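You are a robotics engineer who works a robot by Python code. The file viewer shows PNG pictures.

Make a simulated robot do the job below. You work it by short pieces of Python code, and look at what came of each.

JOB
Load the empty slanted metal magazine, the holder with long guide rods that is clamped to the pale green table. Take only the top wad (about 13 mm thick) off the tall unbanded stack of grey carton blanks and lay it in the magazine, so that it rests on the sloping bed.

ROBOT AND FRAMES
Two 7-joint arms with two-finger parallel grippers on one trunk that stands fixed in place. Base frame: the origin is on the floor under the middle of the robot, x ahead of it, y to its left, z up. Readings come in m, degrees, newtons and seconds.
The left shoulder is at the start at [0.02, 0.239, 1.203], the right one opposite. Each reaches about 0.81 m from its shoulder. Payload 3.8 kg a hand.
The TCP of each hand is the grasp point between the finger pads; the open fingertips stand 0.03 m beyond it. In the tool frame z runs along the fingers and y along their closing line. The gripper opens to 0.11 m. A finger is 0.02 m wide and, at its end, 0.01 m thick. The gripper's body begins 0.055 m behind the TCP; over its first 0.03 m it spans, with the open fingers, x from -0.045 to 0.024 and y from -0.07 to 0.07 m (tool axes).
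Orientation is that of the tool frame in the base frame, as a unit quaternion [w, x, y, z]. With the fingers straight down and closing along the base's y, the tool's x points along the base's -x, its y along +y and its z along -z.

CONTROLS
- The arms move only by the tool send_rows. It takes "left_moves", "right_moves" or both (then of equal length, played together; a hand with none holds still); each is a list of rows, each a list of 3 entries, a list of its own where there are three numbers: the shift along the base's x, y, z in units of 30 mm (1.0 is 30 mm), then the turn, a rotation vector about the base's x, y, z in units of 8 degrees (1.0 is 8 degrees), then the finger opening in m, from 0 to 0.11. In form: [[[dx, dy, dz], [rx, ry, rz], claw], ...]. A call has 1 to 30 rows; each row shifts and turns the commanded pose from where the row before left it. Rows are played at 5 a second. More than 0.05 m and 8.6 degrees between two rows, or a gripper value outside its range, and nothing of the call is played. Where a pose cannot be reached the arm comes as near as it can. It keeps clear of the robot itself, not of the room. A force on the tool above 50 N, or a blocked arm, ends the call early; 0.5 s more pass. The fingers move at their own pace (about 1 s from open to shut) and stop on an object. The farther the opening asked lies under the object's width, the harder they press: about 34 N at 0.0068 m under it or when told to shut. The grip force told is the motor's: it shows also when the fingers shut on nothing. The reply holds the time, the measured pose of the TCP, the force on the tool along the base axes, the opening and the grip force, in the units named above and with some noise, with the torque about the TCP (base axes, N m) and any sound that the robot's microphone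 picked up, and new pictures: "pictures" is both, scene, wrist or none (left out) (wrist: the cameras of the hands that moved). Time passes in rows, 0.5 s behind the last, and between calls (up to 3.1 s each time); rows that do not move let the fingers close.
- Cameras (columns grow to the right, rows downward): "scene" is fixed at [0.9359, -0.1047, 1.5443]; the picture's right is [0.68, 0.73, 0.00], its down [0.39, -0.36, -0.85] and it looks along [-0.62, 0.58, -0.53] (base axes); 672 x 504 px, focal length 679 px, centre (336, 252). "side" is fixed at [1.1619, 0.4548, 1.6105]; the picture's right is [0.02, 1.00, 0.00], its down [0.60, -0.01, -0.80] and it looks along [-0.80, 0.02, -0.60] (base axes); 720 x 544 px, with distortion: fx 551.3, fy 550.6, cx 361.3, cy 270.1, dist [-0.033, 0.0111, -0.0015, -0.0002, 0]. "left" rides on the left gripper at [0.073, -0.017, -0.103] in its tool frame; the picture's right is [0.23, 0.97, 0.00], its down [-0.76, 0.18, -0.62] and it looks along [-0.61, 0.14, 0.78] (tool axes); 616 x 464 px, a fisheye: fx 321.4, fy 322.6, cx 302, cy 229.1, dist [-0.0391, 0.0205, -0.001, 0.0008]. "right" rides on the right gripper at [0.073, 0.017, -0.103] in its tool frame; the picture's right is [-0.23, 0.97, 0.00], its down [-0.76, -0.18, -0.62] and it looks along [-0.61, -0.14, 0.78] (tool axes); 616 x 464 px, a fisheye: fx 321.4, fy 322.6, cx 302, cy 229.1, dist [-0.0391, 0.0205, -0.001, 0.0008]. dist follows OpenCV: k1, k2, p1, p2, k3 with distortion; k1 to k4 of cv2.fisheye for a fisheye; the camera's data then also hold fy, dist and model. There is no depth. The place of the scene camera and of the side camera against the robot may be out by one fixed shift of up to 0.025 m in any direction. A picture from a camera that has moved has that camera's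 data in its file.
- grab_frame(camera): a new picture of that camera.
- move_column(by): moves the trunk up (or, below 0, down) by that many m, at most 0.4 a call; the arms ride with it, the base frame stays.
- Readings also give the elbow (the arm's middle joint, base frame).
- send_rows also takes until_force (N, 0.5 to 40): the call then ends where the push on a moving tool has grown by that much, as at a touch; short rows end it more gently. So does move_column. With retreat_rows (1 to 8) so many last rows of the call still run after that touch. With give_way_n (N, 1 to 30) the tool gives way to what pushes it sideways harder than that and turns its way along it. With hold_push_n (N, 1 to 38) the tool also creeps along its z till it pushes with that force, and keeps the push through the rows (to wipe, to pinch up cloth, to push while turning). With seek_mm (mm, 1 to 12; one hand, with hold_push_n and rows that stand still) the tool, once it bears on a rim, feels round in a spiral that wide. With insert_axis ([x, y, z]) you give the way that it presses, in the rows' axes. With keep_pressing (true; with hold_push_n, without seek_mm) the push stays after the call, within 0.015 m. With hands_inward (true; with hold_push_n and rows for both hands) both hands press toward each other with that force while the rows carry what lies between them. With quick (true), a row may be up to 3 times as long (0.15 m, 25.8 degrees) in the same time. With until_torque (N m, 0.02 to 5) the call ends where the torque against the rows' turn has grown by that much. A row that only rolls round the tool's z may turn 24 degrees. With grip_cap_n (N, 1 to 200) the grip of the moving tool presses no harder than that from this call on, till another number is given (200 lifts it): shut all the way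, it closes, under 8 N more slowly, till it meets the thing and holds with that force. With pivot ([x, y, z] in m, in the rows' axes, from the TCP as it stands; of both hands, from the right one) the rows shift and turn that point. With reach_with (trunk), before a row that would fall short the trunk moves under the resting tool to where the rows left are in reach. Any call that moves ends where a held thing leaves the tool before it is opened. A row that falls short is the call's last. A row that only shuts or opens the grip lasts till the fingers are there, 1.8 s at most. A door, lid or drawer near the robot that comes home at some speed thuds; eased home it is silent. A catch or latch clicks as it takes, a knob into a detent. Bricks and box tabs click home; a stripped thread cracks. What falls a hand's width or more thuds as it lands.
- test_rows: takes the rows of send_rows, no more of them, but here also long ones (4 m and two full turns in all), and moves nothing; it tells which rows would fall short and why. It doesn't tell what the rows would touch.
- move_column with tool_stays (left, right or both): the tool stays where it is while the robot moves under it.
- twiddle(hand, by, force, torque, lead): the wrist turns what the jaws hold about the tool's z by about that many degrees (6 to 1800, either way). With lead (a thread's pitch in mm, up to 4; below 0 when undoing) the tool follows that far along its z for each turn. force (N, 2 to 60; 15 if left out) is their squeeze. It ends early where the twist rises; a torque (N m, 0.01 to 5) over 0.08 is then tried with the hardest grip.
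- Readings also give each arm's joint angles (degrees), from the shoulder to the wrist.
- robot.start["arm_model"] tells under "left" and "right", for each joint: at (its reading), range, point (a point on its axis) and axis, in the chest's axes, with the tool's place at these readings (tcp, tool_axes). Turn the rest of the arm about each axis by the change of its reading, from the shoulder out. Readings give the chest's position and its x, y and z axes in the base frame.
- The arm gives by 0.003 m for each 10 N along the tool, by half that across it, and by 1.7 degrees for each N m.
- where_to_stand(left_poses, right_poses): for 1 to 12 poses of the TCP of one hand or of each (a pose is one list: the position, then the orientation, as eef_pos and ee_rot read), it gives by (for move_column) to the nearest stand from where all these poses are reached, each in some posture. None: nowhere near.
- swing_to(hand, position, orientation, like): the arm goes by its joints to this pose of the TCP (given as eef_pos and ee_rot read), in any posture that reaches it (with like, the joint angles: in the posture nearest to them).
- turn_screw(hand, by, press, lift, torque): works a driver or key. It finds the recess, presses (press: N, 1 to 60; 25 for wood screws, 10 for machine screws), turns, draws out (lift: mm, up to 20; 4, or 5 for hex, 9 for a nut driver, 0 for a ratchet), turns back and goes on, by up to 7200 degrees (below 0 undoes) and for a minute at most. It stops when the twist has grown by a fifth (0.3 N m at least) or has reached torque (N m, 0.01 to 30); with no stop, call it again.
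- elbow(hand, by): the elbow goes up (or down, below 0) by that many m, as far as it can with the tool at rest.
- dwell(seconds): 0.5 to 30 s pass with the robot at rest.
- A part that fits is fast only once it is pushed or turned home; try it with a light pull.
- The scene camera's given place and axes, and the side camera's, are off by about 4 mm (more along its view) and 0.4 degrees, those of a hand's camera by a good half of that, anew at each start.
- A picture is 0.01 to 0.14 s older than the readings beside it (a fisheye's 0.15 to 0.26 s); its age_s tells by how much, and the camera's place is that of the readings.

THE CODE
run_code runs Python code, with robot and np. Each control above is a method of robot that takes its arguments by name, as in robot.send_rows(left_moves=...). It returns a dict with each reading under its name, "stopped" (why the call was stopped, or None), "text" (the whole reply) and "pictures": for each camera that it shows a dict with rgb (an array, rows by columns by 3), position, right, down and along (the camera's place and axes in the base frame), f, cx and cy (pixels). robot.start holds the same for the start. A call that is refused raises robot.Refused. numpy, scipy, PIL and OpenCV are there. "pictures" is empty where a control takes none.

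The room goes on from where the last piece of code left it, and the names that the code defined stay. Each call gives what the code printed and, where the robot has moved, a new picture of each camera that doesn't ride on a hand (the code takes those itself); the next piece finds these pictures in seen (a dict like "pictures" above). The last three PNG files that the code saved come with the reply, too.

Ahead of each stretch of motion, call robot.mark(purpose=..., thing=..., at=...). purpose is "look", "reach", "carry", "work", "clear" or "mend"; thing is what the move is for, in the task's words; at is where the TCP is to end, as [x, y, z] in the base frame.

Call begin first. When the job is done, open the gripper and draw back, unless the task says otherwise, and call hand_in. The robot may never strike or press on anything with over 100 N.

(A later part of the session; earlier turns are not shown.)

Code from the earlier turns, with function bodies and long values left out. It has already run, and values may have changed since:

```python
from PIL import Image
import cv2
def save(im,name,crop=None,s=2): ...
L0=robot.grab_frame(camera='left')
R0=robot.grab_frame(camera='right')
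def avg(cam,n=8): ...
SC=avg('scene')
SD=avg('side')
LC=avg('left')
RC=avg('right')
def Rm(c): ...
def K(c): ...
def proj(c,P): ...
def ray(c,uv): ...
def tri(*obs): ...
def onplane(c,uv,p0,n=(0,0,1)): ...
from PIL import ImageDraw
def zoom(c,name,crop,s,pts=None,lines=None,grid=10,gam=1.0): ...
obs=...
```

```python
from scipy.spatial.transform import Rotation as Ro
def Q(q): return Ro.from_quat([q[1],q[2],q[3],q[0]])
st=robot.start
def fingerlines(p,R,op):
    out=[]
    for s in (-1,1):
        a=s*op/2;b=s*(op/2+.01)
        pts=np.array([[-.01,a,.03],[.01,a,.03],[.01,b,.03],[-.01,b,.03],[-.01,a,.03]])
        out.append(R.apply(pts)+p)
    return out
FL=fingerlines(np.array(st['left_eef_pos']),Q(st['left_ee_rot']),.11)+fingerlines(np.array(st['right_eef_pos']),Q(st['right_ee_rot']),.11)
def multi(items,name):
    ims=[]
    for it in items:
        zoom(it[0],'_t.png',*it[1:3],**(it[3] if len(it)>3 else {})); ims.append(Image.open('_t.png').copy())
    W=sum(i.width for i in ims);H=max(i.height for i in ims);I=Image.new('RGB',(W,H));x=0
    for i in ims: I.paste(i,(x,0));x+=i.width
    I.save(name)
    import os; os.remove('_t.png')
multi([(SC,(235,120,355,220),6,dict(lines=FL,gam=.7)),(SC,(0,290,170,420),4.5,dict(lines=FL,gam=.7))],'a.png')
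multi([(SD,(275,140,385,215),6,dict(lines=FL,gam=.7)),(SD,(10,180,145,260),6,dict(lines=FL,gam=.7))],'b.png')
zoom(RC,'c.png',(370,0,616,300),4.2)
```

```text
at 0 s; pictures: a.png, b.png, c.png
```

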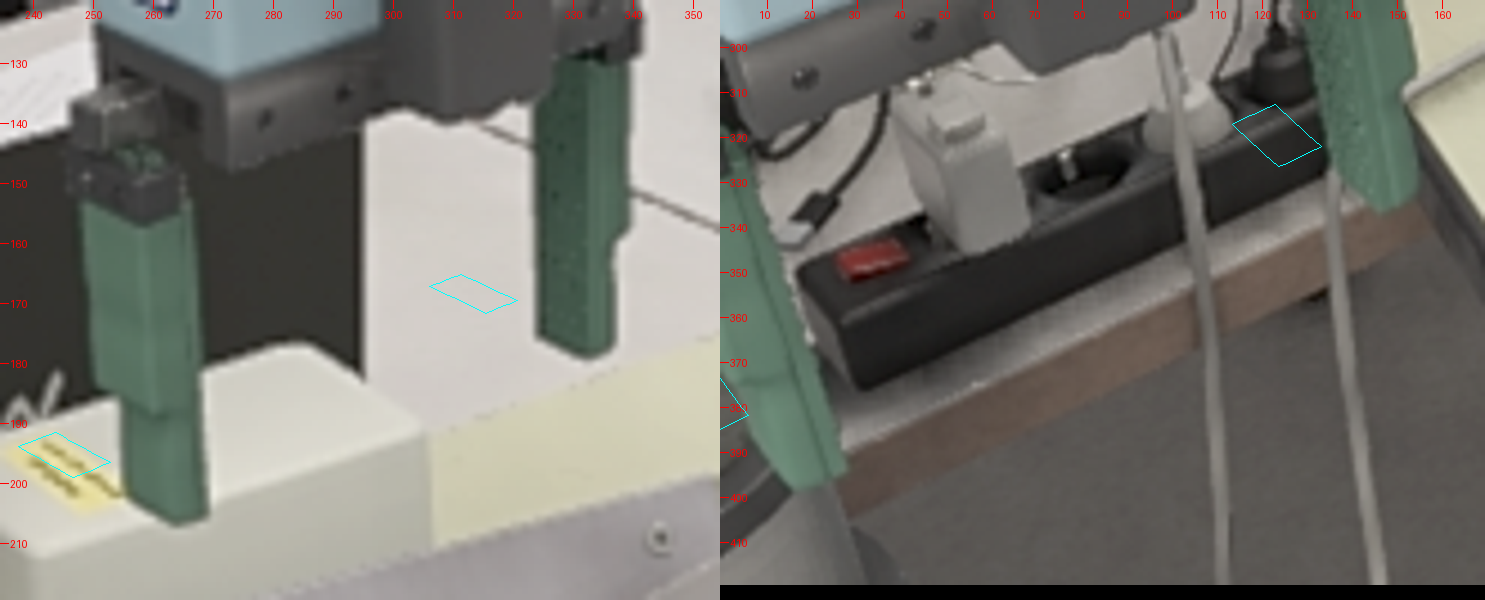

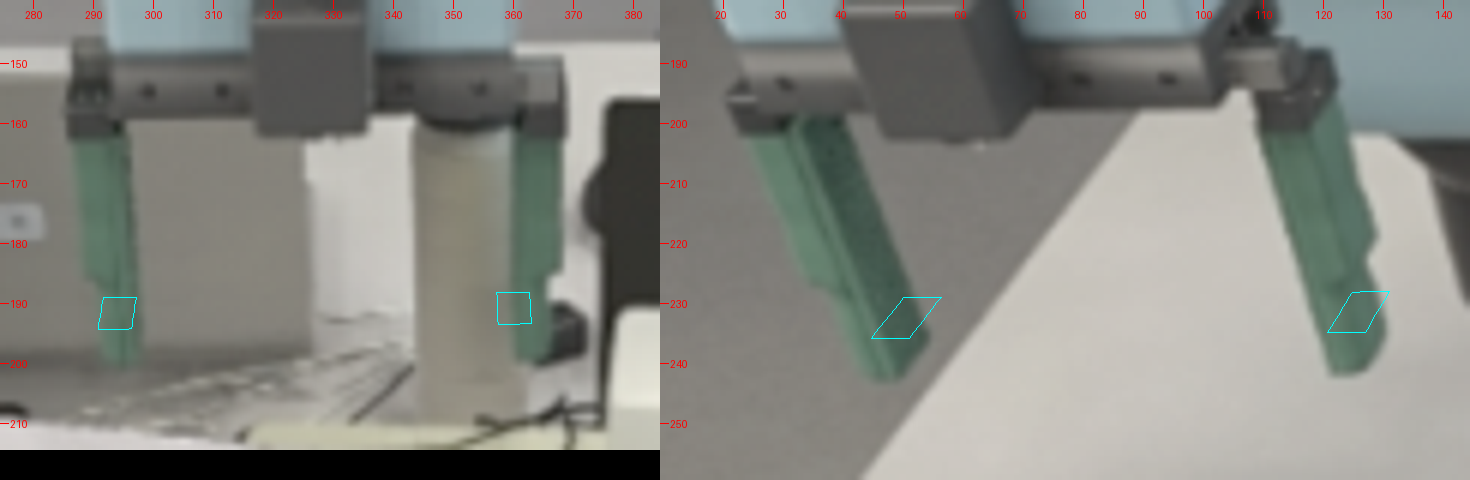

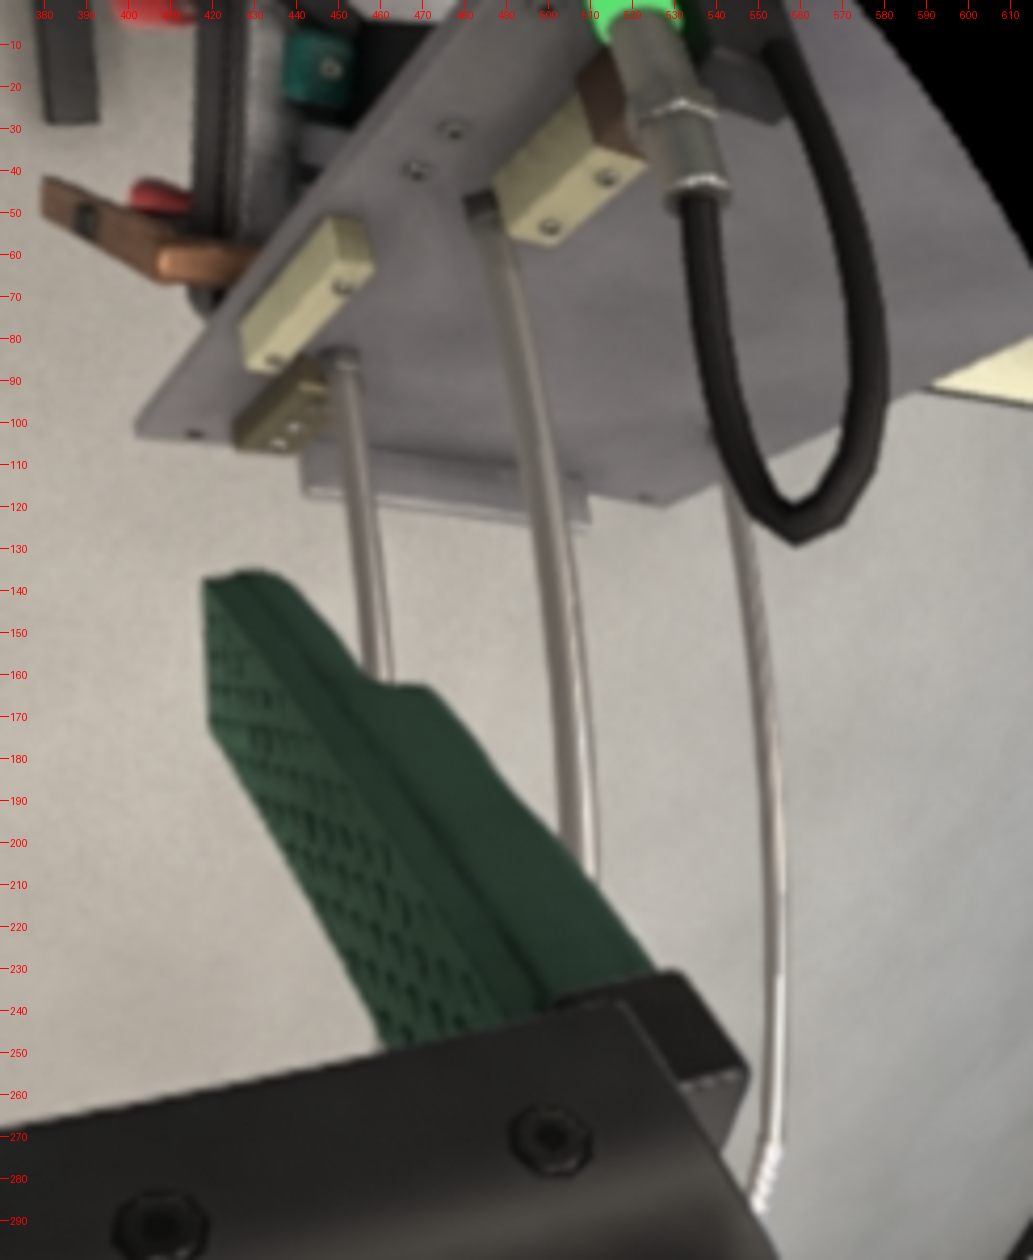

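```python
obs.update({
'S1':dict(sc=(344.7,209.1),sd=(348,223)),'S2':dict(sc=(271.4,230.4),sd=(287,216.3)),'S3':dict(sc=(218.7,337.1),sd=(221.8,270.3)),
'S4':dict(sc=(234.7,375.3),sd=(220.5,298.3),r=(477.6,30.5)),'S5':dict(sc=(239.8,391.3),sd=(218.8,309.8),r=(468.8,40)),
'Br1':dict(sc=(242.7,324.2),sd=(232.3,268.5)),'Br2':dict(sc=(246.9,337.3),sd=(231,278)),
'Be1':dict(sc=(252.9,352.2),sd=(231.3,289),r=(514,41.9)),'Be2':dict(sc=(259.6,371.9),sd=(229.8,303.5),r=(500.5,53.5)),
'Lb1':dict(sc=(247.1,423.2),sd=(208.8,330.3),r=(451.2,67.8)),'Lb2':dict(sc=(259.6,462.1),sd=(205.5,357.5),r=(435,85.2)),
'O1':dict(sc=(292.5,481.2),sd=(221,380.3)),'O2':dict(sc=(296.8,495.5),sd=(219.5,390.5)),
'S6':dict(sc=(430.8,466.9),sd=(322.8,432.5),r=(523.3,117.8)),'S7':dict(sd=(208.5,413.5),r=(415.9,102.6)),
'TR':dict(sc=(353.8,198.8),sd=(359.8,218.3)),'BR':dict(sc=(444.2,468.1),sd=(334,439.5),r=(527.8,120.2)),'BL':dict(sd=(199,416.8),r=(401.6,103)),
'r1t':dict(sc=(395.6,400.4),sd=(110.5,329)),'r3t':dict(sc=(568.2,452.1),sd=(257,444.5)),
'r1k':dict(sc=(363,394.6),sd=(144.5,324.8)),'r2k':dict(sc=(369.4,495.8),sd=(160,395)),'r3k':dict(sc=(516,428.4),sd=(272.5,415.3),r=(553.3,272)),
'r1b':dict(sc=(259,390),sd=(230.8,315.5)),'r2b':dict(sc=(286.5,466.4),sd=(225.3,371)),'r3b':dict(sc=(398,416.6),sd=(315.5,385)),
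'bx1':dict(sc=(376.7,200.8),sd=(322.8,221.5)),'bx2':dict(sc=(401.8,194.6),sd=(346,223.5)),'bx3':dict(sc=(426.5,267.5),sd=(339,285)),'bx4':dict(sc=(401.4,275.5),sd=(315.8,282.3)),
})
pl=np.array(st['left_eef_pos']);pr=np.array(st['right_eef_pos'])
known=[('sc',pl+[.01,-.055,-.03],(269.2,205.5)),('sc',pl+[.01,.055,-.03],(332.5,179.5)),('sc',pl+[-.01,.055,-.03],(324,175.8)),
('sc',pr+[.01,.055,-.03],(146.2,336.6)),('sc',pr+[-.01,.055,-.03],(136.8,327.3)),('sc',pr+[.01,-.055,-.03],(27.7,393.9)),
('sd',pl+[.01,-.055,-.03],(297.3,200.7)),('sd',pl+[.01,.055,-.03],(360.7,200)),('sd',pr+[.01,-.055,-.03],(49.2,242.8)),('sd',pr+[-.01,-.055,-.03],(54.5,235.8)),('sd',pr+[.01,.055,-.03],(121.2,242))]
from scipy.optimize import least_squares
cams0=dict(sc=SC,sd=SD,l=LC,r=RC)
def adj(c,dp,dr):
    c=dict(c); R=Rm(c)@Ro.from_rotvec(dr).as_matrix().T
    c['right'],c['down'],c['along']=R; c['position']=c['position']+dp; return c
names=list(obs)
def mk(x):
    C={}
    for i,k in enumerate(cams0):
        C[k]=adj(cams0[k],x[3+6*i:6+6*i]+(x[:3] if i<2 else 0),x[6+6*i:9+6*i])
    return C
def res(x):
    C=mk(x);P=x[27:].reshape(-1,3);r=[x[:3]/.015]
    for i in range(4):
        f=1 if i<2 else .6
        r+= [x[3+6*i:6+6*i]/(.003*f),x[6+6*i:9+6*i]/np.radians(.3*f)]
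    for k in C:
        idx=[i for i,n in enumerate(names) if k in obs[n]]
        w=np.array([.4 if (names[i][0]=='r' and names[i][2] in 'kb') else 1 for i in idx])[:,None]
        r.append((w*(proj(C[k],P[idx])-np.array([obs[names[i]][k] for i in idx]))).ravel()/.5)
    for k,p,uv in known: r.append((proj(C[k],p)[0]-uv)/.8)
    return np.concatenate(r)
P0=np.array([tri(*[(cams0[k],uv) for k,uv in obs[n].items()])[0] for n in names])
sol=least_squares(res,np.r_[np.zeros(27),P0.ravel()],loss='soft_l1')
x=sol.x;C=mk(x);PT=dict(zip(names,x[27:].reshape(-1,3)))
print('shift',x[:3]);print(np.c_[x[3:27].reshape(4,6)[:,:3],np.degrees(x[3:27].reshape(4,6)[:,3:])])
for n in names: print(n,PT[n],[np.round(proj(C[k],PT[n])[0]-uv,1) for k,uv in obs[n].items()])
for k,p,uv in known: print(k,proj(C[k],p)[0]-uv)
pp=np.array([PT[n] for n in 'S1 S2 S3 S4 S5 S6 S7 TR BR BL'.split()]);c0=pp.mean(0);u,s,vt=np.linalg.svd(pp-c0);nb=vt[2]*np.sign(vt[2][2]);print(nb,(pp-c0)@nb,np.degrees(np.arccos(nb[2])))
```

```text
shift [-0.0168 -0.009   0.0012]
[[-0.0009 -0.0001  0.0008  0.1209  0.4312  0.2614]
 [ 0.0004 -0.0002 -0.0007  0.2035  0.1334 -0.1794]
 [ 0.0001 -0.0001  0.0003  0.035  -0.0346  0.0469]
 [ 0.0003 -0.0011 -0.0009  0.0162 -0.0231  0.0699]]
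A1 [0.3537 0.7131 0.8641] [array([-0.1,  0.1]), array([ 0.2, -0.1]), array([-0.1,  0. ])]
A2 [0.3627 0.7968 0.8642] [array([-0.1, -0. ]), array([ 0.3, -0.2]), array([-0.3, -0.1])]
A3 [0.3709 0.8819 0.8642] [array([0.2, 0.2]), array([-0.2, -0.1]), array([ 0.2, -0. ])]
B1 [0.4438 0.7038 0.8646] [array([-0., -0.]), array([-0. ,  0.1])]
B2 [0.4521 0.788  0.8637] [array([-0.2,  0. ]), array([0.1, 0.1]), array([0. , 0.1])]
B3 [0.46   0.874  0.8628] [array([0.2, 0.3]), array([-0.2, -0.2]), array([ 0.2, -0. ])]
S1 [0.3302 0.445  1.1107] [array([-0. , -0.1]), array([-0. ,  0.1])]
S2 [0.3064 0.3377 1.1102] [array([-0.1, -0.3]), array([-0. ,  0.6])]
S3 [0.3481 0.2183 1.0254] [array([-0. , -0.1]), array([-0. ,  0.1])]
S4 [0.3793 0.2157 0.9863] [array([-0. , -0.1]), array([-0.1,  0.1]), array([ 0., -0.])]
S5 [0.3912 0.213  0.97  ] [array([-0.1, -0. ]), array([ 0.3, -0.1]), array([-0.2,  0.1])]
Br1 [0.3663 0.2424 1.0426] [array([-0., -0.]), array([-0. ,  0.1])]
Br2 [0.3764 0.24   1.0297] [array([0., 0.]), array([ 0., -0.])]
Be1 [0.3867 0.2399 1.0132] [array([ 0.1, -0.1]), array([-0.,  0.]), array([-0.1,  0. ])]
Be2 [0.4017 0.2369 0.9931] [array([0. , 0.1]), array([-0. , -0.1]), array([ 0.1, -0. ])]
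Lb1 [0.4239 0.1983 0.9512] [array([0.1, 0. ]), array([ 0.2, -0.3]), array([-0.2,  0.1])]
Lb2 [0.4529 0.1918 0.9135] [array([0.1, 0.2]), array([ 0. , -0.4]), array([-0.1, -0. ])]
O1 [0.479  0.2186 0.8815] [array([-0. , -0.1]), array([-0. ,  0.2])]
O2 [0.4897 0.2158 0.8675] [array([-0., -0.]), array([-0.,  0.])]
S6 [0.5486 0.3975 0.8232] [array([-0.2,  0.2]), array([ 0.2, -0.1]), array([0.1, 0.2])]
S7 [0.5036 0.1923 0.823 ] [array([ 0.2, -0.1]), array([-0.2,  0.1])]
TR [0.3266 0.4655 1.1178] [array([-0. , -0.1]), array([-0. ,  0.1])]
BR [0.5575 0.416  0.8142] [array([-0. , -0.1]), array([-0.2,  0.3]), array([ 0.2, -0.1])]
BL [0.5039 0.1728 0.814 ] [array([-0.4,  0.1]), array([ 0.3, -0.2])]
r1t [0.6739 0.1718 1.1832] [array([0., 0.]), array([ 0. , -0.1])]
r3t [0.7449 0.3348 1.0611] [array([-0. , -0.1]), array([-0. ,  0.2])]
r1k [0.6243 0.1874 1.1444] [array([-0. , -0.1]), array([-0. ,  0.1])]
r2k [0.6375 0.1857 1.0288] [array([0.1, 0.4]), array([ 0.2, -0.7])]
r3k [0.6859 0.3436 1.0404] [array([ 0.3, -0.5]), array([-1.1,  0.4]), array([ 0.3, -0.7])]
r1b [0.4005 0.2347 0.9645] [array([0. , 0.1]), array([ 0. , -0.1])]
r2b [0.4614 0.2242 0.8875] [array([0.1, 0.2]), array([ 0.1, -0.3])]
r3b [0.4968 0.3855 0.8864] [array([0., 0.]), array([ 0., -0.])]
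bx1 [0.4255 0.4069 1.1728] [array([0. , 0.1]), array([ 0. , -0.2])]
bx2 [0.4333 0.442  1.1723] [array([-0.1, -0.3]), array([-0. ,  0.5])]
bx3 [0.489  0.4304 1.0986] [array([-0. , -0.1]), array([-0. ,  0.2])]
bx4 [0.4805 0.3951 1.0986] [array([0. , 0.2]), array([ 0. , -0.2])]
sc [ 1.4014 -0.4148]
sc [-0.0124  0.3954]
sc [-1.0346 -0.3918]
sc [-0.127   0.8679]
sc [-1.2795  0.4795]
sc [ 1.9749 -0.037 ]
sd [ 1.0752 -0.5548]
sd [-0.4096 -0.4468]
sd [ 0.0497 -0.073 ]
sd [ 0.1805 -0.1017]
sd [-0.8761 -0.049 ]
[ 0.7724 -0.1669  0.6128] [ 0.0007 -0.0001  0.0001  0.0007  0.0003  0.0012  0.0005 -0.0012 -0.0006 -0.0015] 52.209389669362544
at 0 s; pictures: none, as the robot has not moved
```

```python
SCc,SDc=C['sc'],C['sd']
ub=np.cross([0,0,1],nb);ub/=np.linalg.norm(ub);vb=np.cross(nb,ub)
Ob=PT['BL']-((PT['BL']-c0)@nb)*nb
Rb=np.array([ub,vb,nb]).T
print(Rb,Ob,np.degrees(np.arctan2(nb[1],nb[0])))
tob=lambda P:(np.array(P)-Ob)@Rb
fromb=lambda p:np.array(p)@Rb.T+Ob
for n in names[6:]: print(n,np.round(tob(PT[n])*1000,1))
# stack frame
A=np.array([PT[k] for k in 'A1 A2 A3'.split()]);B=np.array([PT[k] for k in 'B1 B2 B3'.split()])
ey=((A[2]-A[0])+(B[2]-B[0]));ey[2]=0;ey/=np.linalg.norm(ey);ex=np.cross(ey,[0,0,1])
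Os=(A[1]+B[1])/2;Os[2]=.864;Rs=np.array([ex,ey,[0,0,1]]).T
print(np.degrees(np.arctan2(ex[1],ex[0])),Os)
tos=lambda P:(np.array(P)-Os)@Rs
froms=lambda p:np.array(p)@Rs.T+Os
print(tos(A),tos(B))
def rect(c,O,R,xr,yr,res,name=None,z=0,tick=.02,gam=1):
    xs=np.arange(xr[0],xr[1],res);ys=np.arange(yr[1],yr[0],-res)
    X,Y=np.meshgrid(xs,ys);P=np.c_[X.ravel(),Y.ravel(),np.full(X.size,z)]@R.T+O
    uv=proj(c,P).reshape(*X.shape,2).astype(np.float32)
    im=cv2.remap(c['rgb'],uv[...,0],uv[...,1],cv2.INTER_CUBIC)
    if gam!=1: im=(255*(im/255.)**gam).astype(np.uint8)
    I=Image.fromarray(im);D=ImageDraw.Draw(I)
    for a in np.arange(np.ceil(xr[0]/tick)*tick,xr[1],tick):
        px=(a-xr[0])/res;D.line([px,0,px,8],fill='red');D.text((px-8,9),'%d'%round(a*1000),fill='red')
        for b in np.arange(np.ceil(yr[0]/tick)*tick,yr[1],tick):
            py=(yr[1]-b)/res;D.ellipse([px-1,py-1,px+1,py+1],fill='red')
    for b in np.arange(np.ceil(yr[0]/tick)*tick,yr[1],tick):
        py=(yr[1]-b)/res;D.line([0,py,8,py],fill='red');D.text((10,py-5),'%d'%round(b*1000),fill='red')
    if name:I.save(name)
    return I
def hcat(ims,name):
    W=sum(i.width for i in ims);H=max(i.height for i in ims);I=Image.new('RGB',(W,H));x=0
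    for i in ims: I.paste(i,(x,0));x+=i.width
    I.save(name)
hcat([rect(c,Os,Rs,(-.13,.13),(-.2,.18),.0004) for c in (SCc,SDc)],'a.png')
hcat([rect(c,Ob,Rb,(-.03,.28),(-.03,.41),.00045) for c in (SCc,SDc)],'b.png')
```

```text
[[ 0.2112 -0.599   0.7724]
 [ 0.9775  0.1294 -0.1669]
 [-0.      0.7903  0.6128]] [0.5051 0.1725 0.8149] -12.190504380893305
S1 [229.4 373.8   0.7]
S2 [119.5 373.7  -0.1]
S3 [ 11.6 266.3   0.1]
S4 [ 15.6 216.4   0.7]
S5 [ 15.5 196.1   0.3]
Br1 [ 38.9 272.1  20.7]
Br2 [ 38.8 255.6  21. ]
Be1 [ 40.9 236.3  18.8]
Be2 [ 41.1 211.1  18.5]
Lb1 [  8.  159.7  16.5]
Lb2 [  7.8 111.7  16.9]
O1 [39.5 74.2 12.9]
O2 [39.1 56.4 13. ]
S6 [229.1   9.6   1.2]
S7 [19.   9.8  0.5]
TR [248.7 384.1  -1.2]
BR [249.1  -0.5  -0.6]
BL [ 0.   0.  -1.5]
r1t [ 34.9 189.8 356.2]
r3t [209.2  71.9 309. ]
r1k [ 39.7 190.9 291.5]
r2k [ 40.8  91.4 231.1]
r3k [205.4  92.1 249.3]
r1b [ 38.6 188.9   0.5]
r2b [41.3 90.2  2.1]
r3b [206.4  89.    1.9]
bx1 [212.2 360.9 118.7]
bx2 [248.2 360.3 118.6]
bx3 [248.6 267.2 118.4]
bx4 [212.4 267.7 117.7]
-5.6396611836563 [0.4074 0.7924 0.864 ]
[[-0.0457 -0.0842  0.0001]
 [-0.0449  0.      0.0002]
 [-0.0452  0.0854  0.0002]] [[ 0.0449 -0.0846  0.0006]
 [ 0.0449 -0.     -0.0003]
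 [ 0.0443  0.0863 -0.0012]]
at 0 s; pictures: a.png, b.png
```

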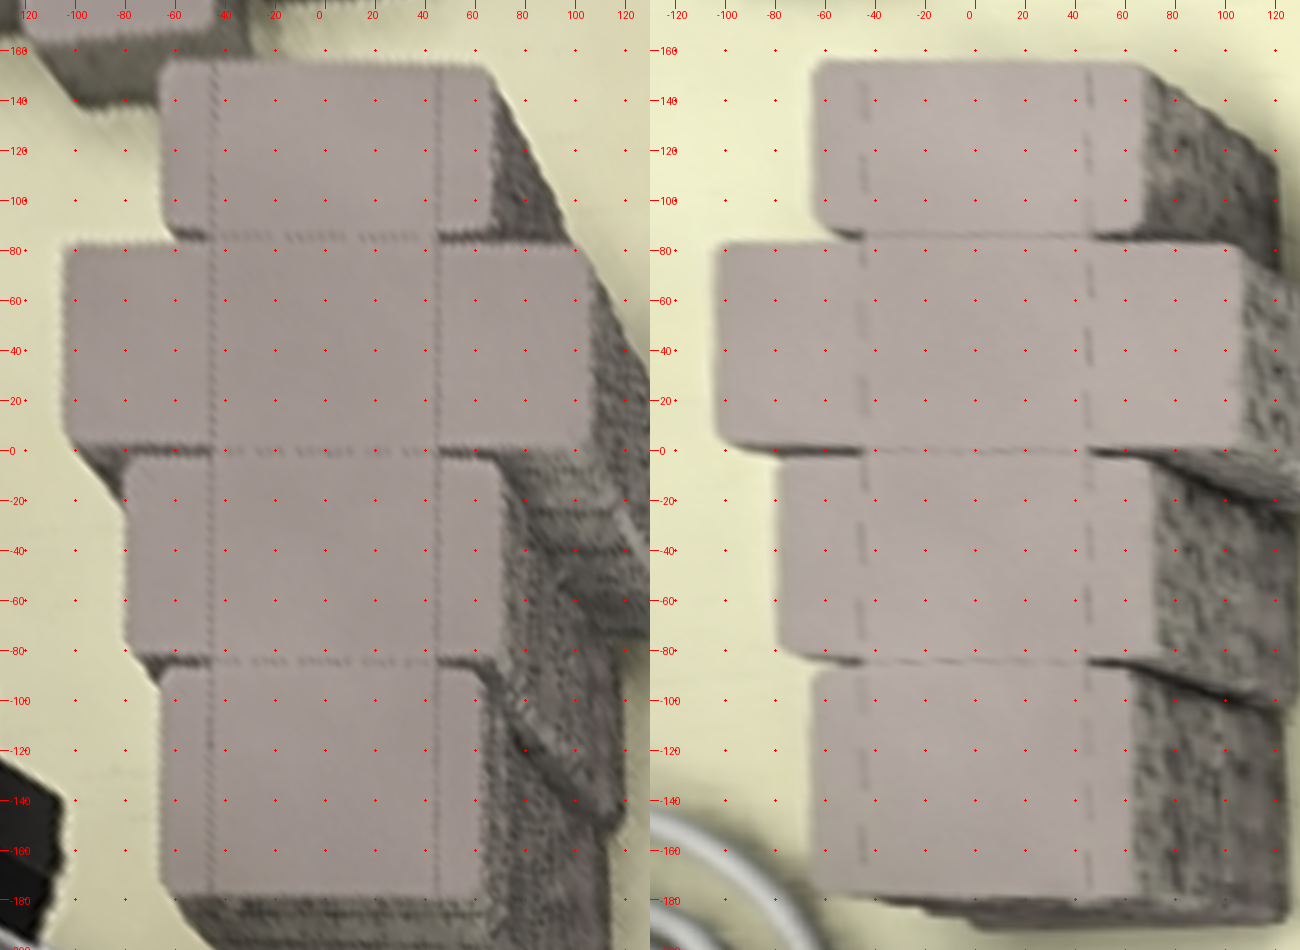

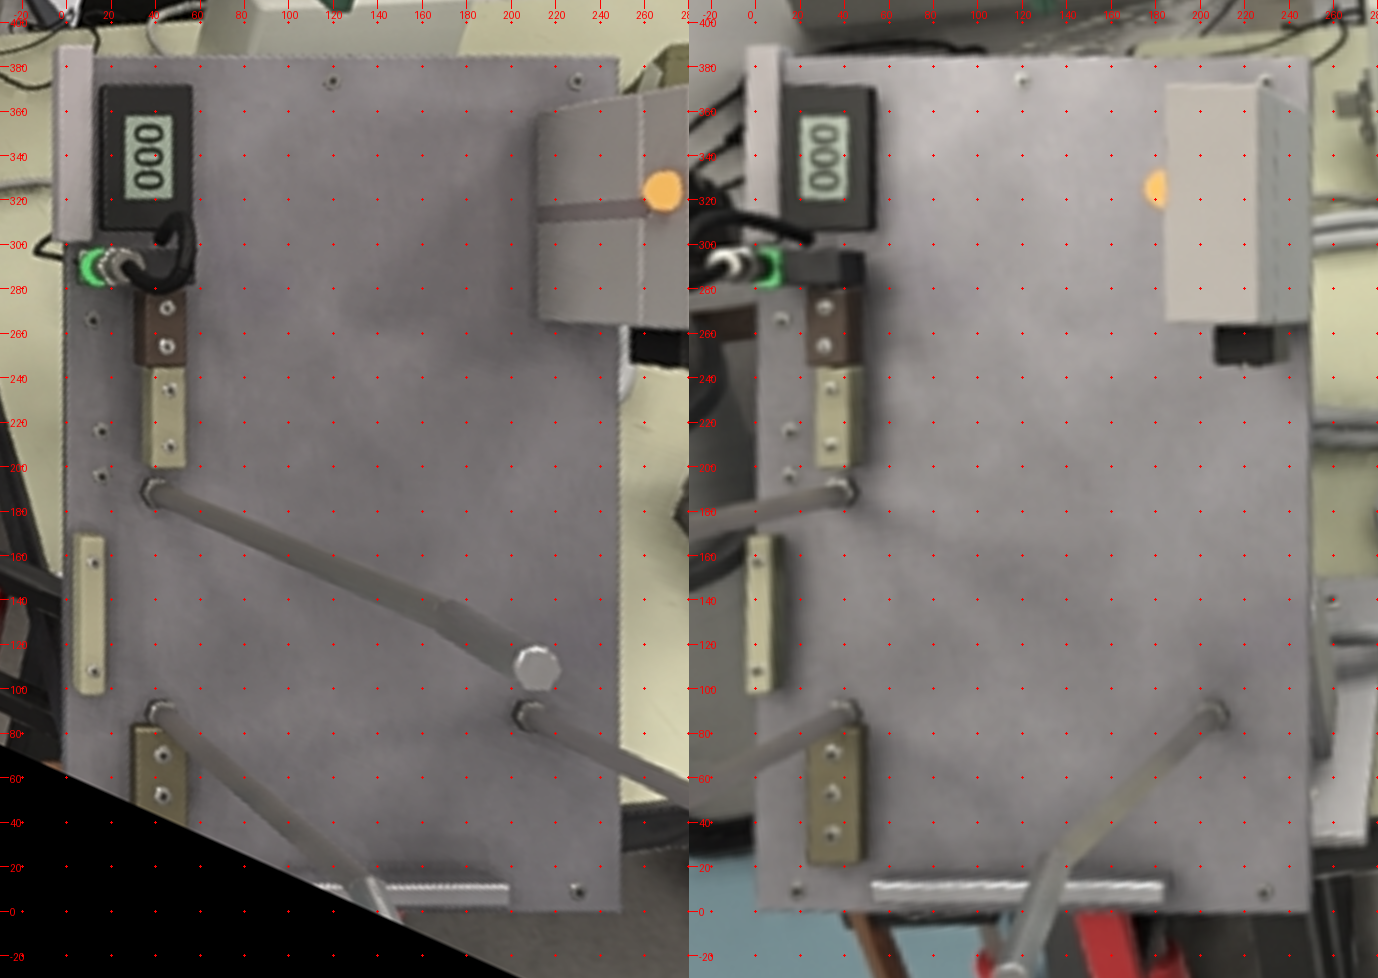

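```python
zoom(SD,'a.png',(330,140,720,360),3.6)
zoom(SC,'b.png',(150,120,480,330),4.2)
zoom(LC,'c.png',(150,0,616,300),3)
```

```text
at 0 s; pictures: a.png, b.png, c.png
```

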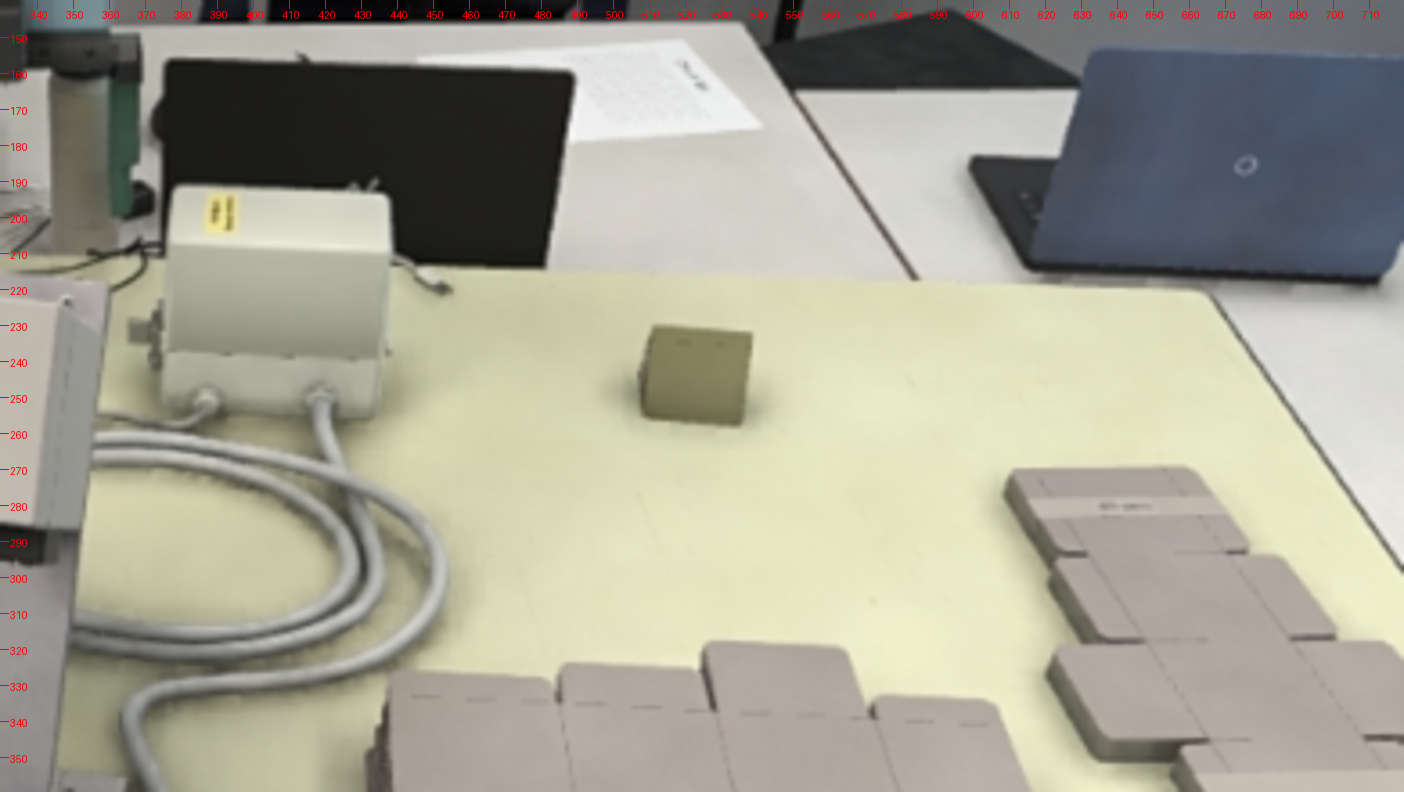

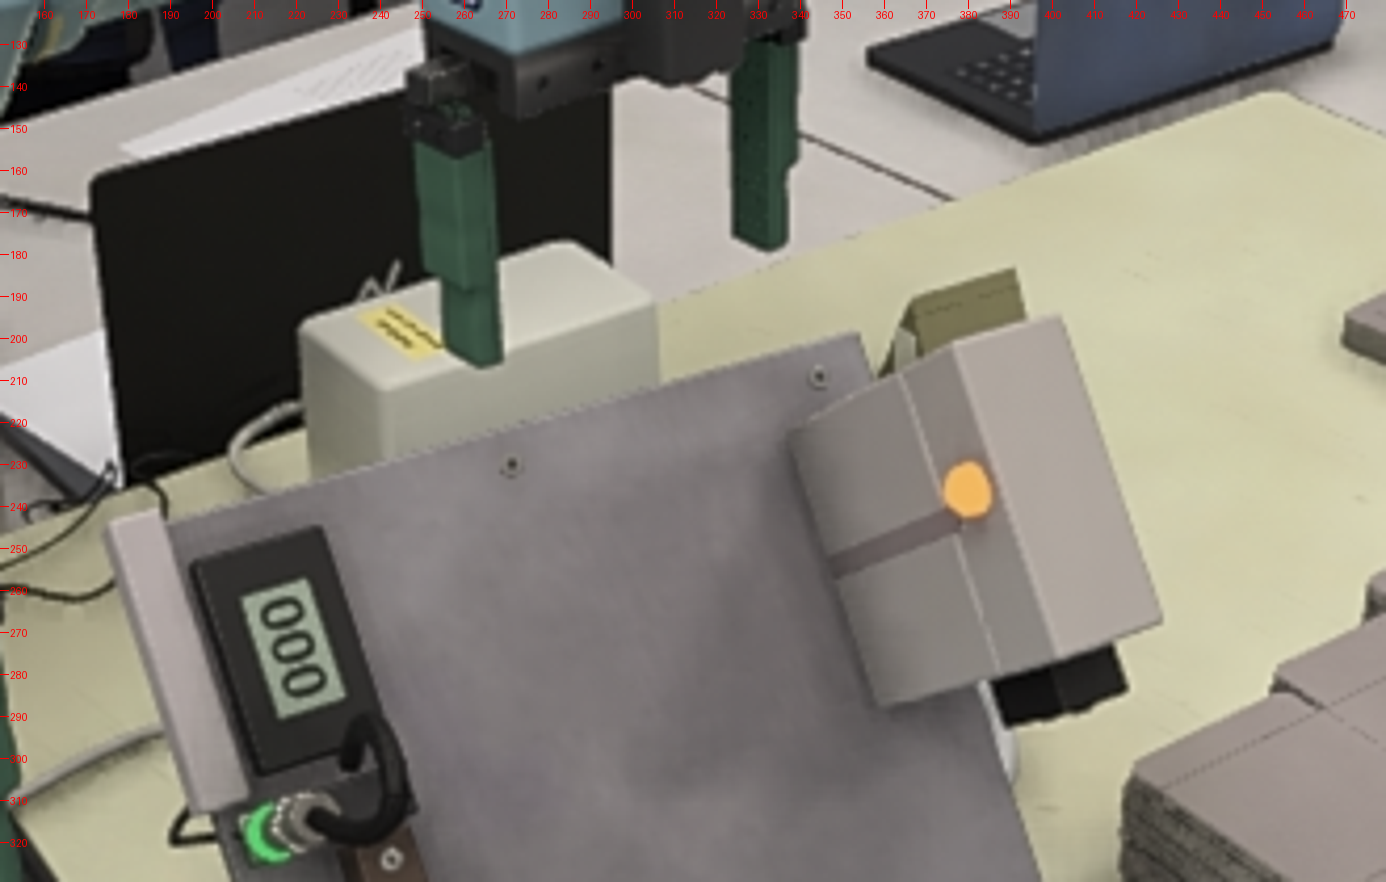

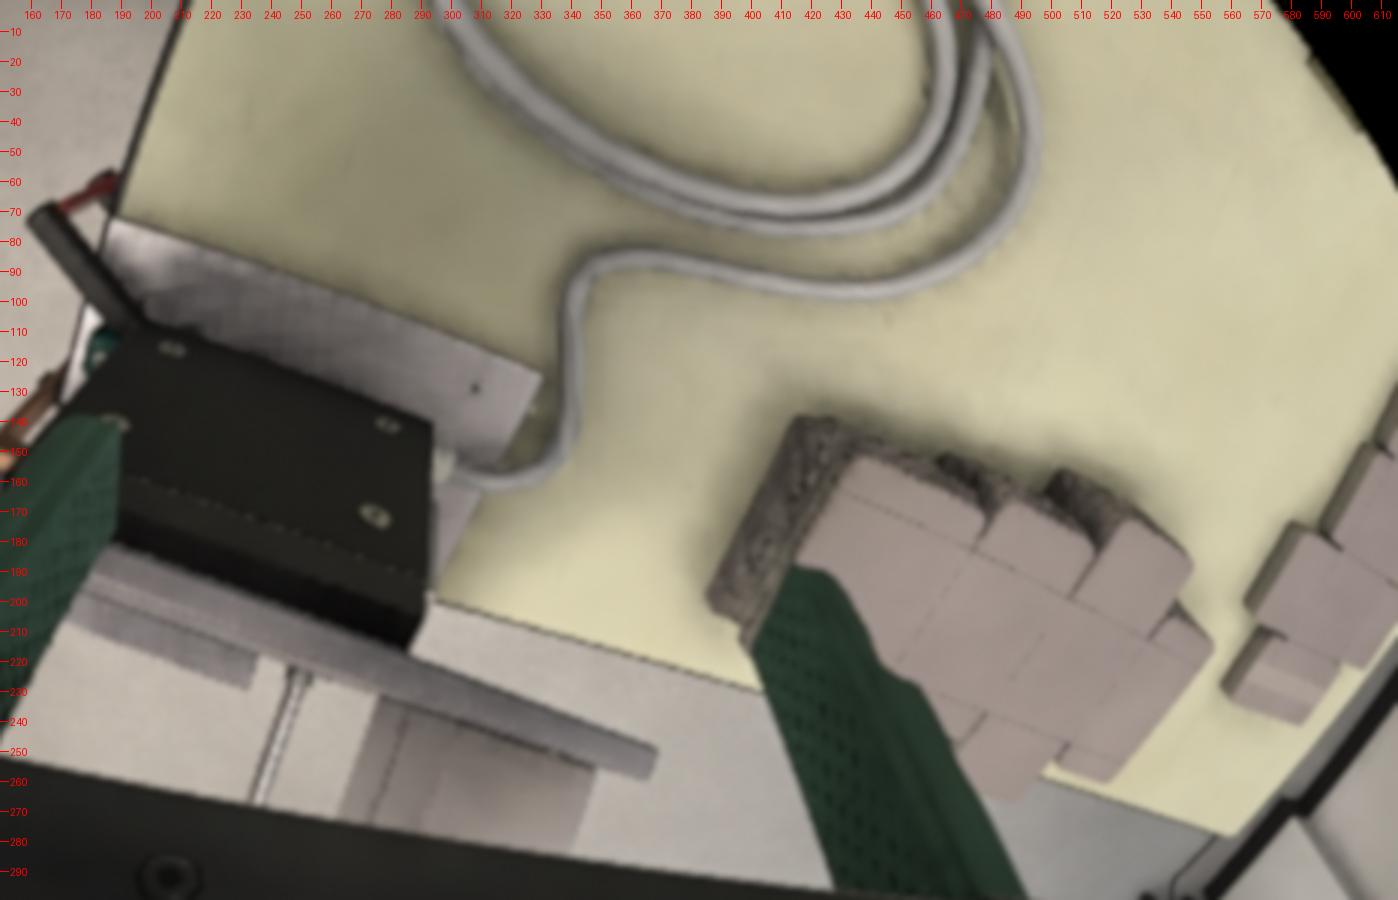

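```python
def T2(a,b): 
    P,e=tri((SCc,a),(SDc,b)); return P,e
for n,a,b in [('table far corner',(454,141),(665,220)),('stack bottom P1',(470.5,374),(434,399)),('flap bottom',(561,343),(535,420.5)),
 ('ctl front left top',(240.5,211),(376,208)),('ctl front right top',(306,191),(438.5,209)),('ctl back left',(220.5,197),(377.5,191)),('ctl back right',(284,176),(438,193)),
 ('olive l',(366.5,190),(510.5,229.7)),('olive r',(391,183),(538,231.7)),('laptop tl',(171,161),(375,155.5))]:
    print(n,*T2(a,b))
zt=0.80
I=rect(SDc,np.array([0,0,zt]),np.array([[0,-1,0],[1,0,0],[0,0,1.]]),(.2,1.35),(-.65,.25),.001,'a.png',tick=.05)
# layers on the stack's faces
R1=np.array([Rs[:,0],[0,0,1],-Rs[:,1]]).T
I1=rect(SCc,froms([0,-.179,0]),R1,(-.08,.08),(-.08,.01),.00022,tick=.01,gam=.7)
R2=np.array([Rs[:,1],[0,0,1],Rs[:,0]]).T
I2=rect(SDc,froms([.106,0,0]),R2,(-.03,.11),(-.08,.01),.00022,tick=.01,gam=.7)
hcat([I1,I2],'b.png')
```

```text
table far corner [-0.1778  1.3539  0.7976] [array([-0.1, -0.4]), array([-0.1,  0.4])]
stack bottom P1 [0.4596 0.6031 0.8015] [array([0.2, 0.6]), array([ 0.1, -0.5])]
flap bottom [0.5151 0.7803 0.8005] [array([-0., -0.]), array([-0.,  0.])]
ctl front left top [-0.0234  0.5136  0.9395] [array([0.5, 1.6]), array([ 0.1, -1.3])]
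ctl front right top [-0.0132  0.6647  0.9368] [array([-0.1, -0.3]), array([-0. ,  0.2])]
ctl back left [-0.1004  0.5207  0.941 ] [array([-0. , -0.1]), array([-0. ,  0.1])]
ctl back right [-0.0945  0.6748  0.9373] [array([0. , 0.1]), array([ 0. , -0.1])]
olive l [-0.0345  0.8588  0.8632] [array([0.1, 0.3]), array([ 0. , -0.3])]
olive r [-0.024   0.927   0.8622] [array([-0., -0.]), array([-0.,  0.])]
laptop tl [-0.2811  0.5223  0.9565] [array([0.1, 0.3]), array([ 0. , -0.3])]
at 0 s; pictures: a.png, b.png
```

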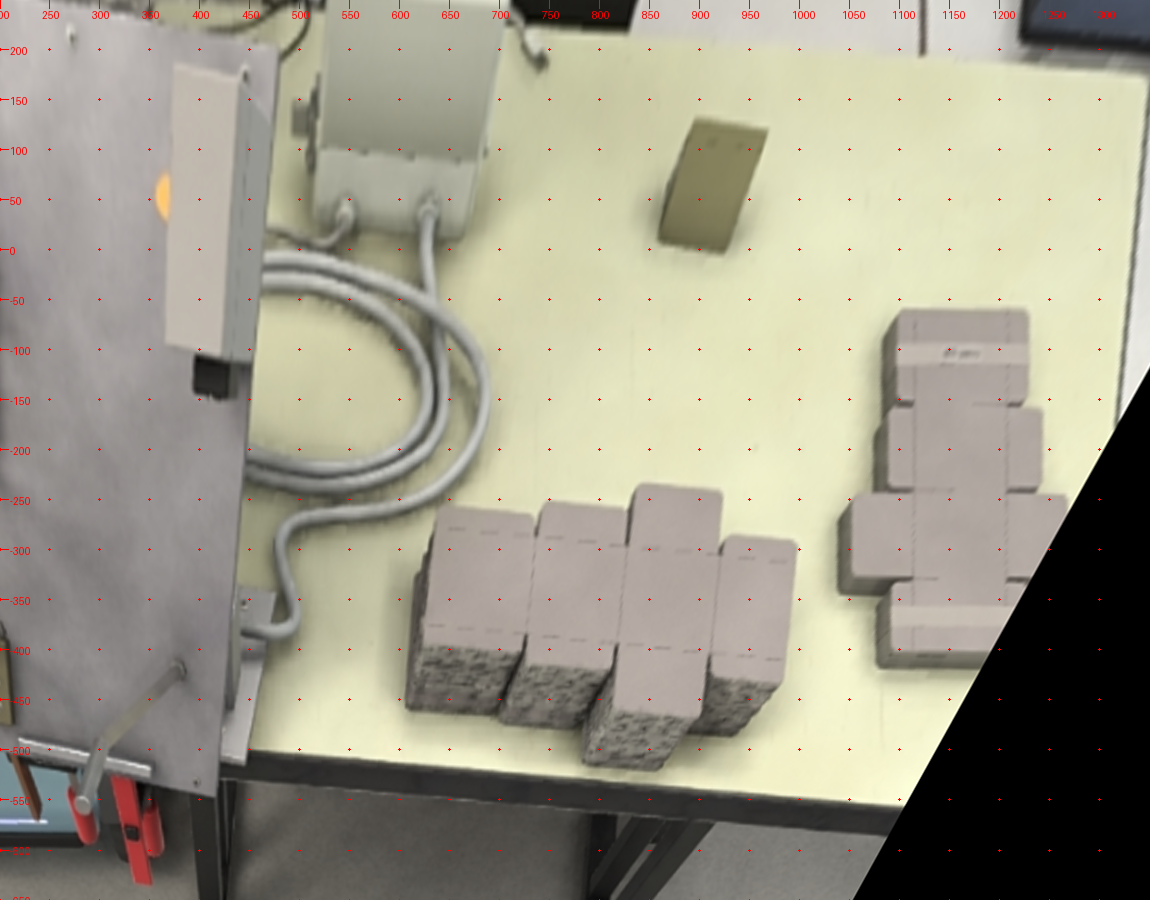

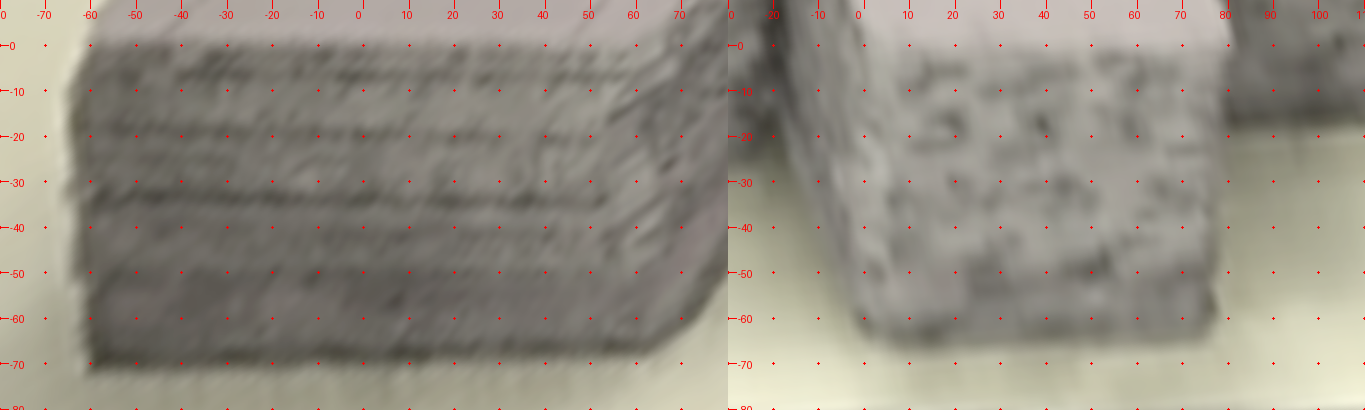

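```python
AM=robot.start['arm_model']['left']
q0=np.array(AM['at']);rng=np.array(AM['range']);JP=np.array(AM['point']);JA=np.array(AM['axis']);JA/=np.linalg.norm(JA,axis=1)[:,None]
T0R=np.array(AM['tool_axes']).T; u_,s_,v_=np.linalg.svd(T0R);T0R=u_@v_
chest=np.array([0,0,1.2035])
def fk(q,ch=None):
    ch=chest if ch is None else ch
    R=np.eye(3);t=np.zeros(3);pts=[];axs=[]
    for i in range(7):
        pts.append(R@JP[i]+t+ch);axs.append(R@JA[i])
        Ri=Ro.from_rotvec(JA[i]*np.radians(q[i]-q0[i])).as_matrix()
        t=t+R@(JP[i]-Ri@JP[i]);R=R@Ri
    return R@np.array(AM['tcp'])+t+ch,R@T0R,np.array(pts),np.array(axs)
def ik(p,R,q,ch=None,n=60,null=0):
    q=np.array(q,float)
    for it in range(n):
        pp,RR,pts,ax=fk(q,ch)
        e=np.r_[p-pp,.2*Ro.from_matrix(R@RR.T).as_rotvec()]
        J=np.r_[np.cross(ax,pp-pts).T,.2*ax.T]
        free=np.ones(7)
        for k in range(3):
            Jf=J*free; dq=Jf.T@np.linalg.solve(Jf@Jf.T+1e-5*np.eye(6),e)
            qn=q+np.degrees(dq); bad=((qn<rng[:,0])|(qn>rng[:,1]))&(free>0)
            if not bad.any():break
            free[bad]=0
        dq=np.degrees(dq);dq*=min(1,10/max(1e-9,abs(dq).max()))
        q=np.clip(q+dq,rng[:,0],rng[:,1])
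        if np.linalg.norm(e)<1e-4:break
    return q,np.linalg.norm(e)
def hand(yaw,pitch):
    y,p=np.radians([yaw,pitch]); z=np.array([np.cos(y)*np.cos(p),np.sin(y)*np.cos(p),-np.sin(p)]); x=np.array([-np.sin(y),np.cos(y),0])
    return np.array([x,np.cross(z,x),z]).T
def quat(R):
    q=Ro.from_matrix(R).as_quat();return [float(q[3]),*map(float,q[:3])]
Rz=lambda a:Ro.from_euler('z',a,degrees=True).as_matrix()
Rx=lambda a:Ro.from_euler('x',a,degrees=True).as_matrix()
Ry=lambda a:Ro.from_euler('y',a,degrees=True).as_matrix()
# quasi-static push prediction
OUT=np.array([(-65,155),(66,155),(66,85),(106,83),(106,1),(72,-1),(72,-83),(64,-87),(64,-179),(-65,-179),(-65,-87),(-79,-83),(-79,-1),(-104,1),(-104,83),(-65,85),(-65,155)])/1000.
for c in (.09,.12):
  for y0,dirn in((-.14,(-1,0)),(-.14,(-1,-.2))):
    pos=np.array([0,-.006]);th=0;r0=np.array([.064,y0+.006]);v=np.array(dirn)/np.linalg.norm(dirn)*.001
    for i in range(75):
        r=Rz(np.degrees(th))[:2,:2]@r0;rp=np.array([-r[1],r[0]])
        f=np.linalg.solve(np.eye(2)+np.outer(rp,rp)/c**2,v);pos=pos+f;th+=rp@f/c**2
    e=pos+Rz(np.degrees(th))[:2,:2]@np.array([0,-.173])
    print(c,dirn,pos,np.degrees(th),'end centre',e)
Rwb=Rb@Rz(180)
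poses=[('hook',froms([.075,-.14,.025]),hand(10,65)),('hook2',froms([0,-.145,.025]),hand(20,65)),('pre',np.array([.26,.58,.9]),hand(58,14)),('pinch',np.array([.29,.64,.89]),hand(58,14)),
('up',np.array([.3,.62,1.1]),hand(50,10)),('up2',np.array([.42,.58,1.27]),hand(20,25))]
Rg=Rs.T@hand(84.4-6,0)
for nn in (.335,.2,.1,.02): poses.append(('n%d'%(nn*1000),fromb([.145,.35,nn]),Rwb@Rg))
q=q0.copy();pc,Rc=fk(q)[:2]
for n,p,R in poses:
    rv=Ro.from_matrix(R@Rc.T).as_rotvec()
    for s in np.linspace(0,1,12)[1:]:
        q,e=ik(pc+(p-pc)*s,Ro.from_rotvec(rv*s).as_matrix()@Rc,q)
    pc,Rc=p,R;pts=fk(q)[2]
    print(n,p,q.round(0),round(e,4),'elbow',pts[3].round(3),'wrist',pts[5].round(3))
print(robot.where_to_stand(left_poses=[[*map(float,p),*quat(R)] for n,p,R in poses])['text'])
```

```text
0.09 (-1, 0) [-0.0247  0.008 ] -20.267899898611386 end centre [-0.0846 -0.1543]
0.09 (-1, -0.2) [-0.0213 -0.0065] -20.996147317632627 end centre [-0.0833 -0.1681]
0.12 (-1, 0) [-0.034   0.0068] -16.641958585119568 end centre [-0.0835 -0.159 ]
0.12 (-1, -0.2) [-0.0307 -0.0076] -17.35267646626514 end centre [-0.0823 -0.1728]
hook [0.4683 0.6457 0.889 ] [ 38.  71. -43.  64.  80. -55. -94.] 0.0 elbow [0.111 0.538 1.12 ] wrist [0.389 0.632 1.061]
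hook2 [0.3932 0.6481 0.889 ] [ 23.  88. -47.  83.  83. -42. -71.] 0.0 elbow [0.051 0.56  1.182] wrist [0.318 0.621 1.061]
pre [0.26 0.58 0.9 ] [ 20.  90. -81. 123. -19. -94.  51.] 0.0 elbow [0.034 0.561 1.178] wrist [0.162 0.424 0.946]
pinch [0.29 0.64 0.89] [ 22.  90. -79. 111. -18. -81.  51.] 0.0001 elbow [0.036 0.561 1.179] wrist [0.192 0.484 0.936]
up [0.3  0.62 1.1 ] [ 31. 120. -67. 135.  -7. -70.  40.] 0.0 elbow [-0.04   0.532  1.328] wrist [0.18  0.477 1.133]
up2 [0.42 0.58 1.27] [ 11. 146. -35. 112.  33.  -5.  21.] 0.0 elbow [-0.004  0.431  1.463] wrist [0.258 0.521 1.35 ]
n335 [0.5848 0.3037 1.2968] [-32. 144.  34.  75. 139. -53. -89.] 0.0 elbow [0.185 0.413 1.421] wrist [0.476 0.347 1.446]
n200 [0.4806 0.3262 1.2141] [-13. 131.  16. 109. 125. -39. -77.] 0.0 elbow [0.096 0.476 1.411] wrist [0.372 0.37  1.363]
n100 [0.4033 0.3429 1.1528] [  5. 126.  -5. 128. 112. -32. -70.] 0.0 elbow [0.033 0.501 1.393] wrist [0.294 0.387 1.302]
n20 [0.3415 0.3562 1.1038] [ 18. 129. -28. 139. 102. -22. -68.] 0.0 elbow [-0.012  0.499  1.393] wrist [0.233 0.4   1.253]
by: 0.0
at 0 s; pictures: scene, side
```

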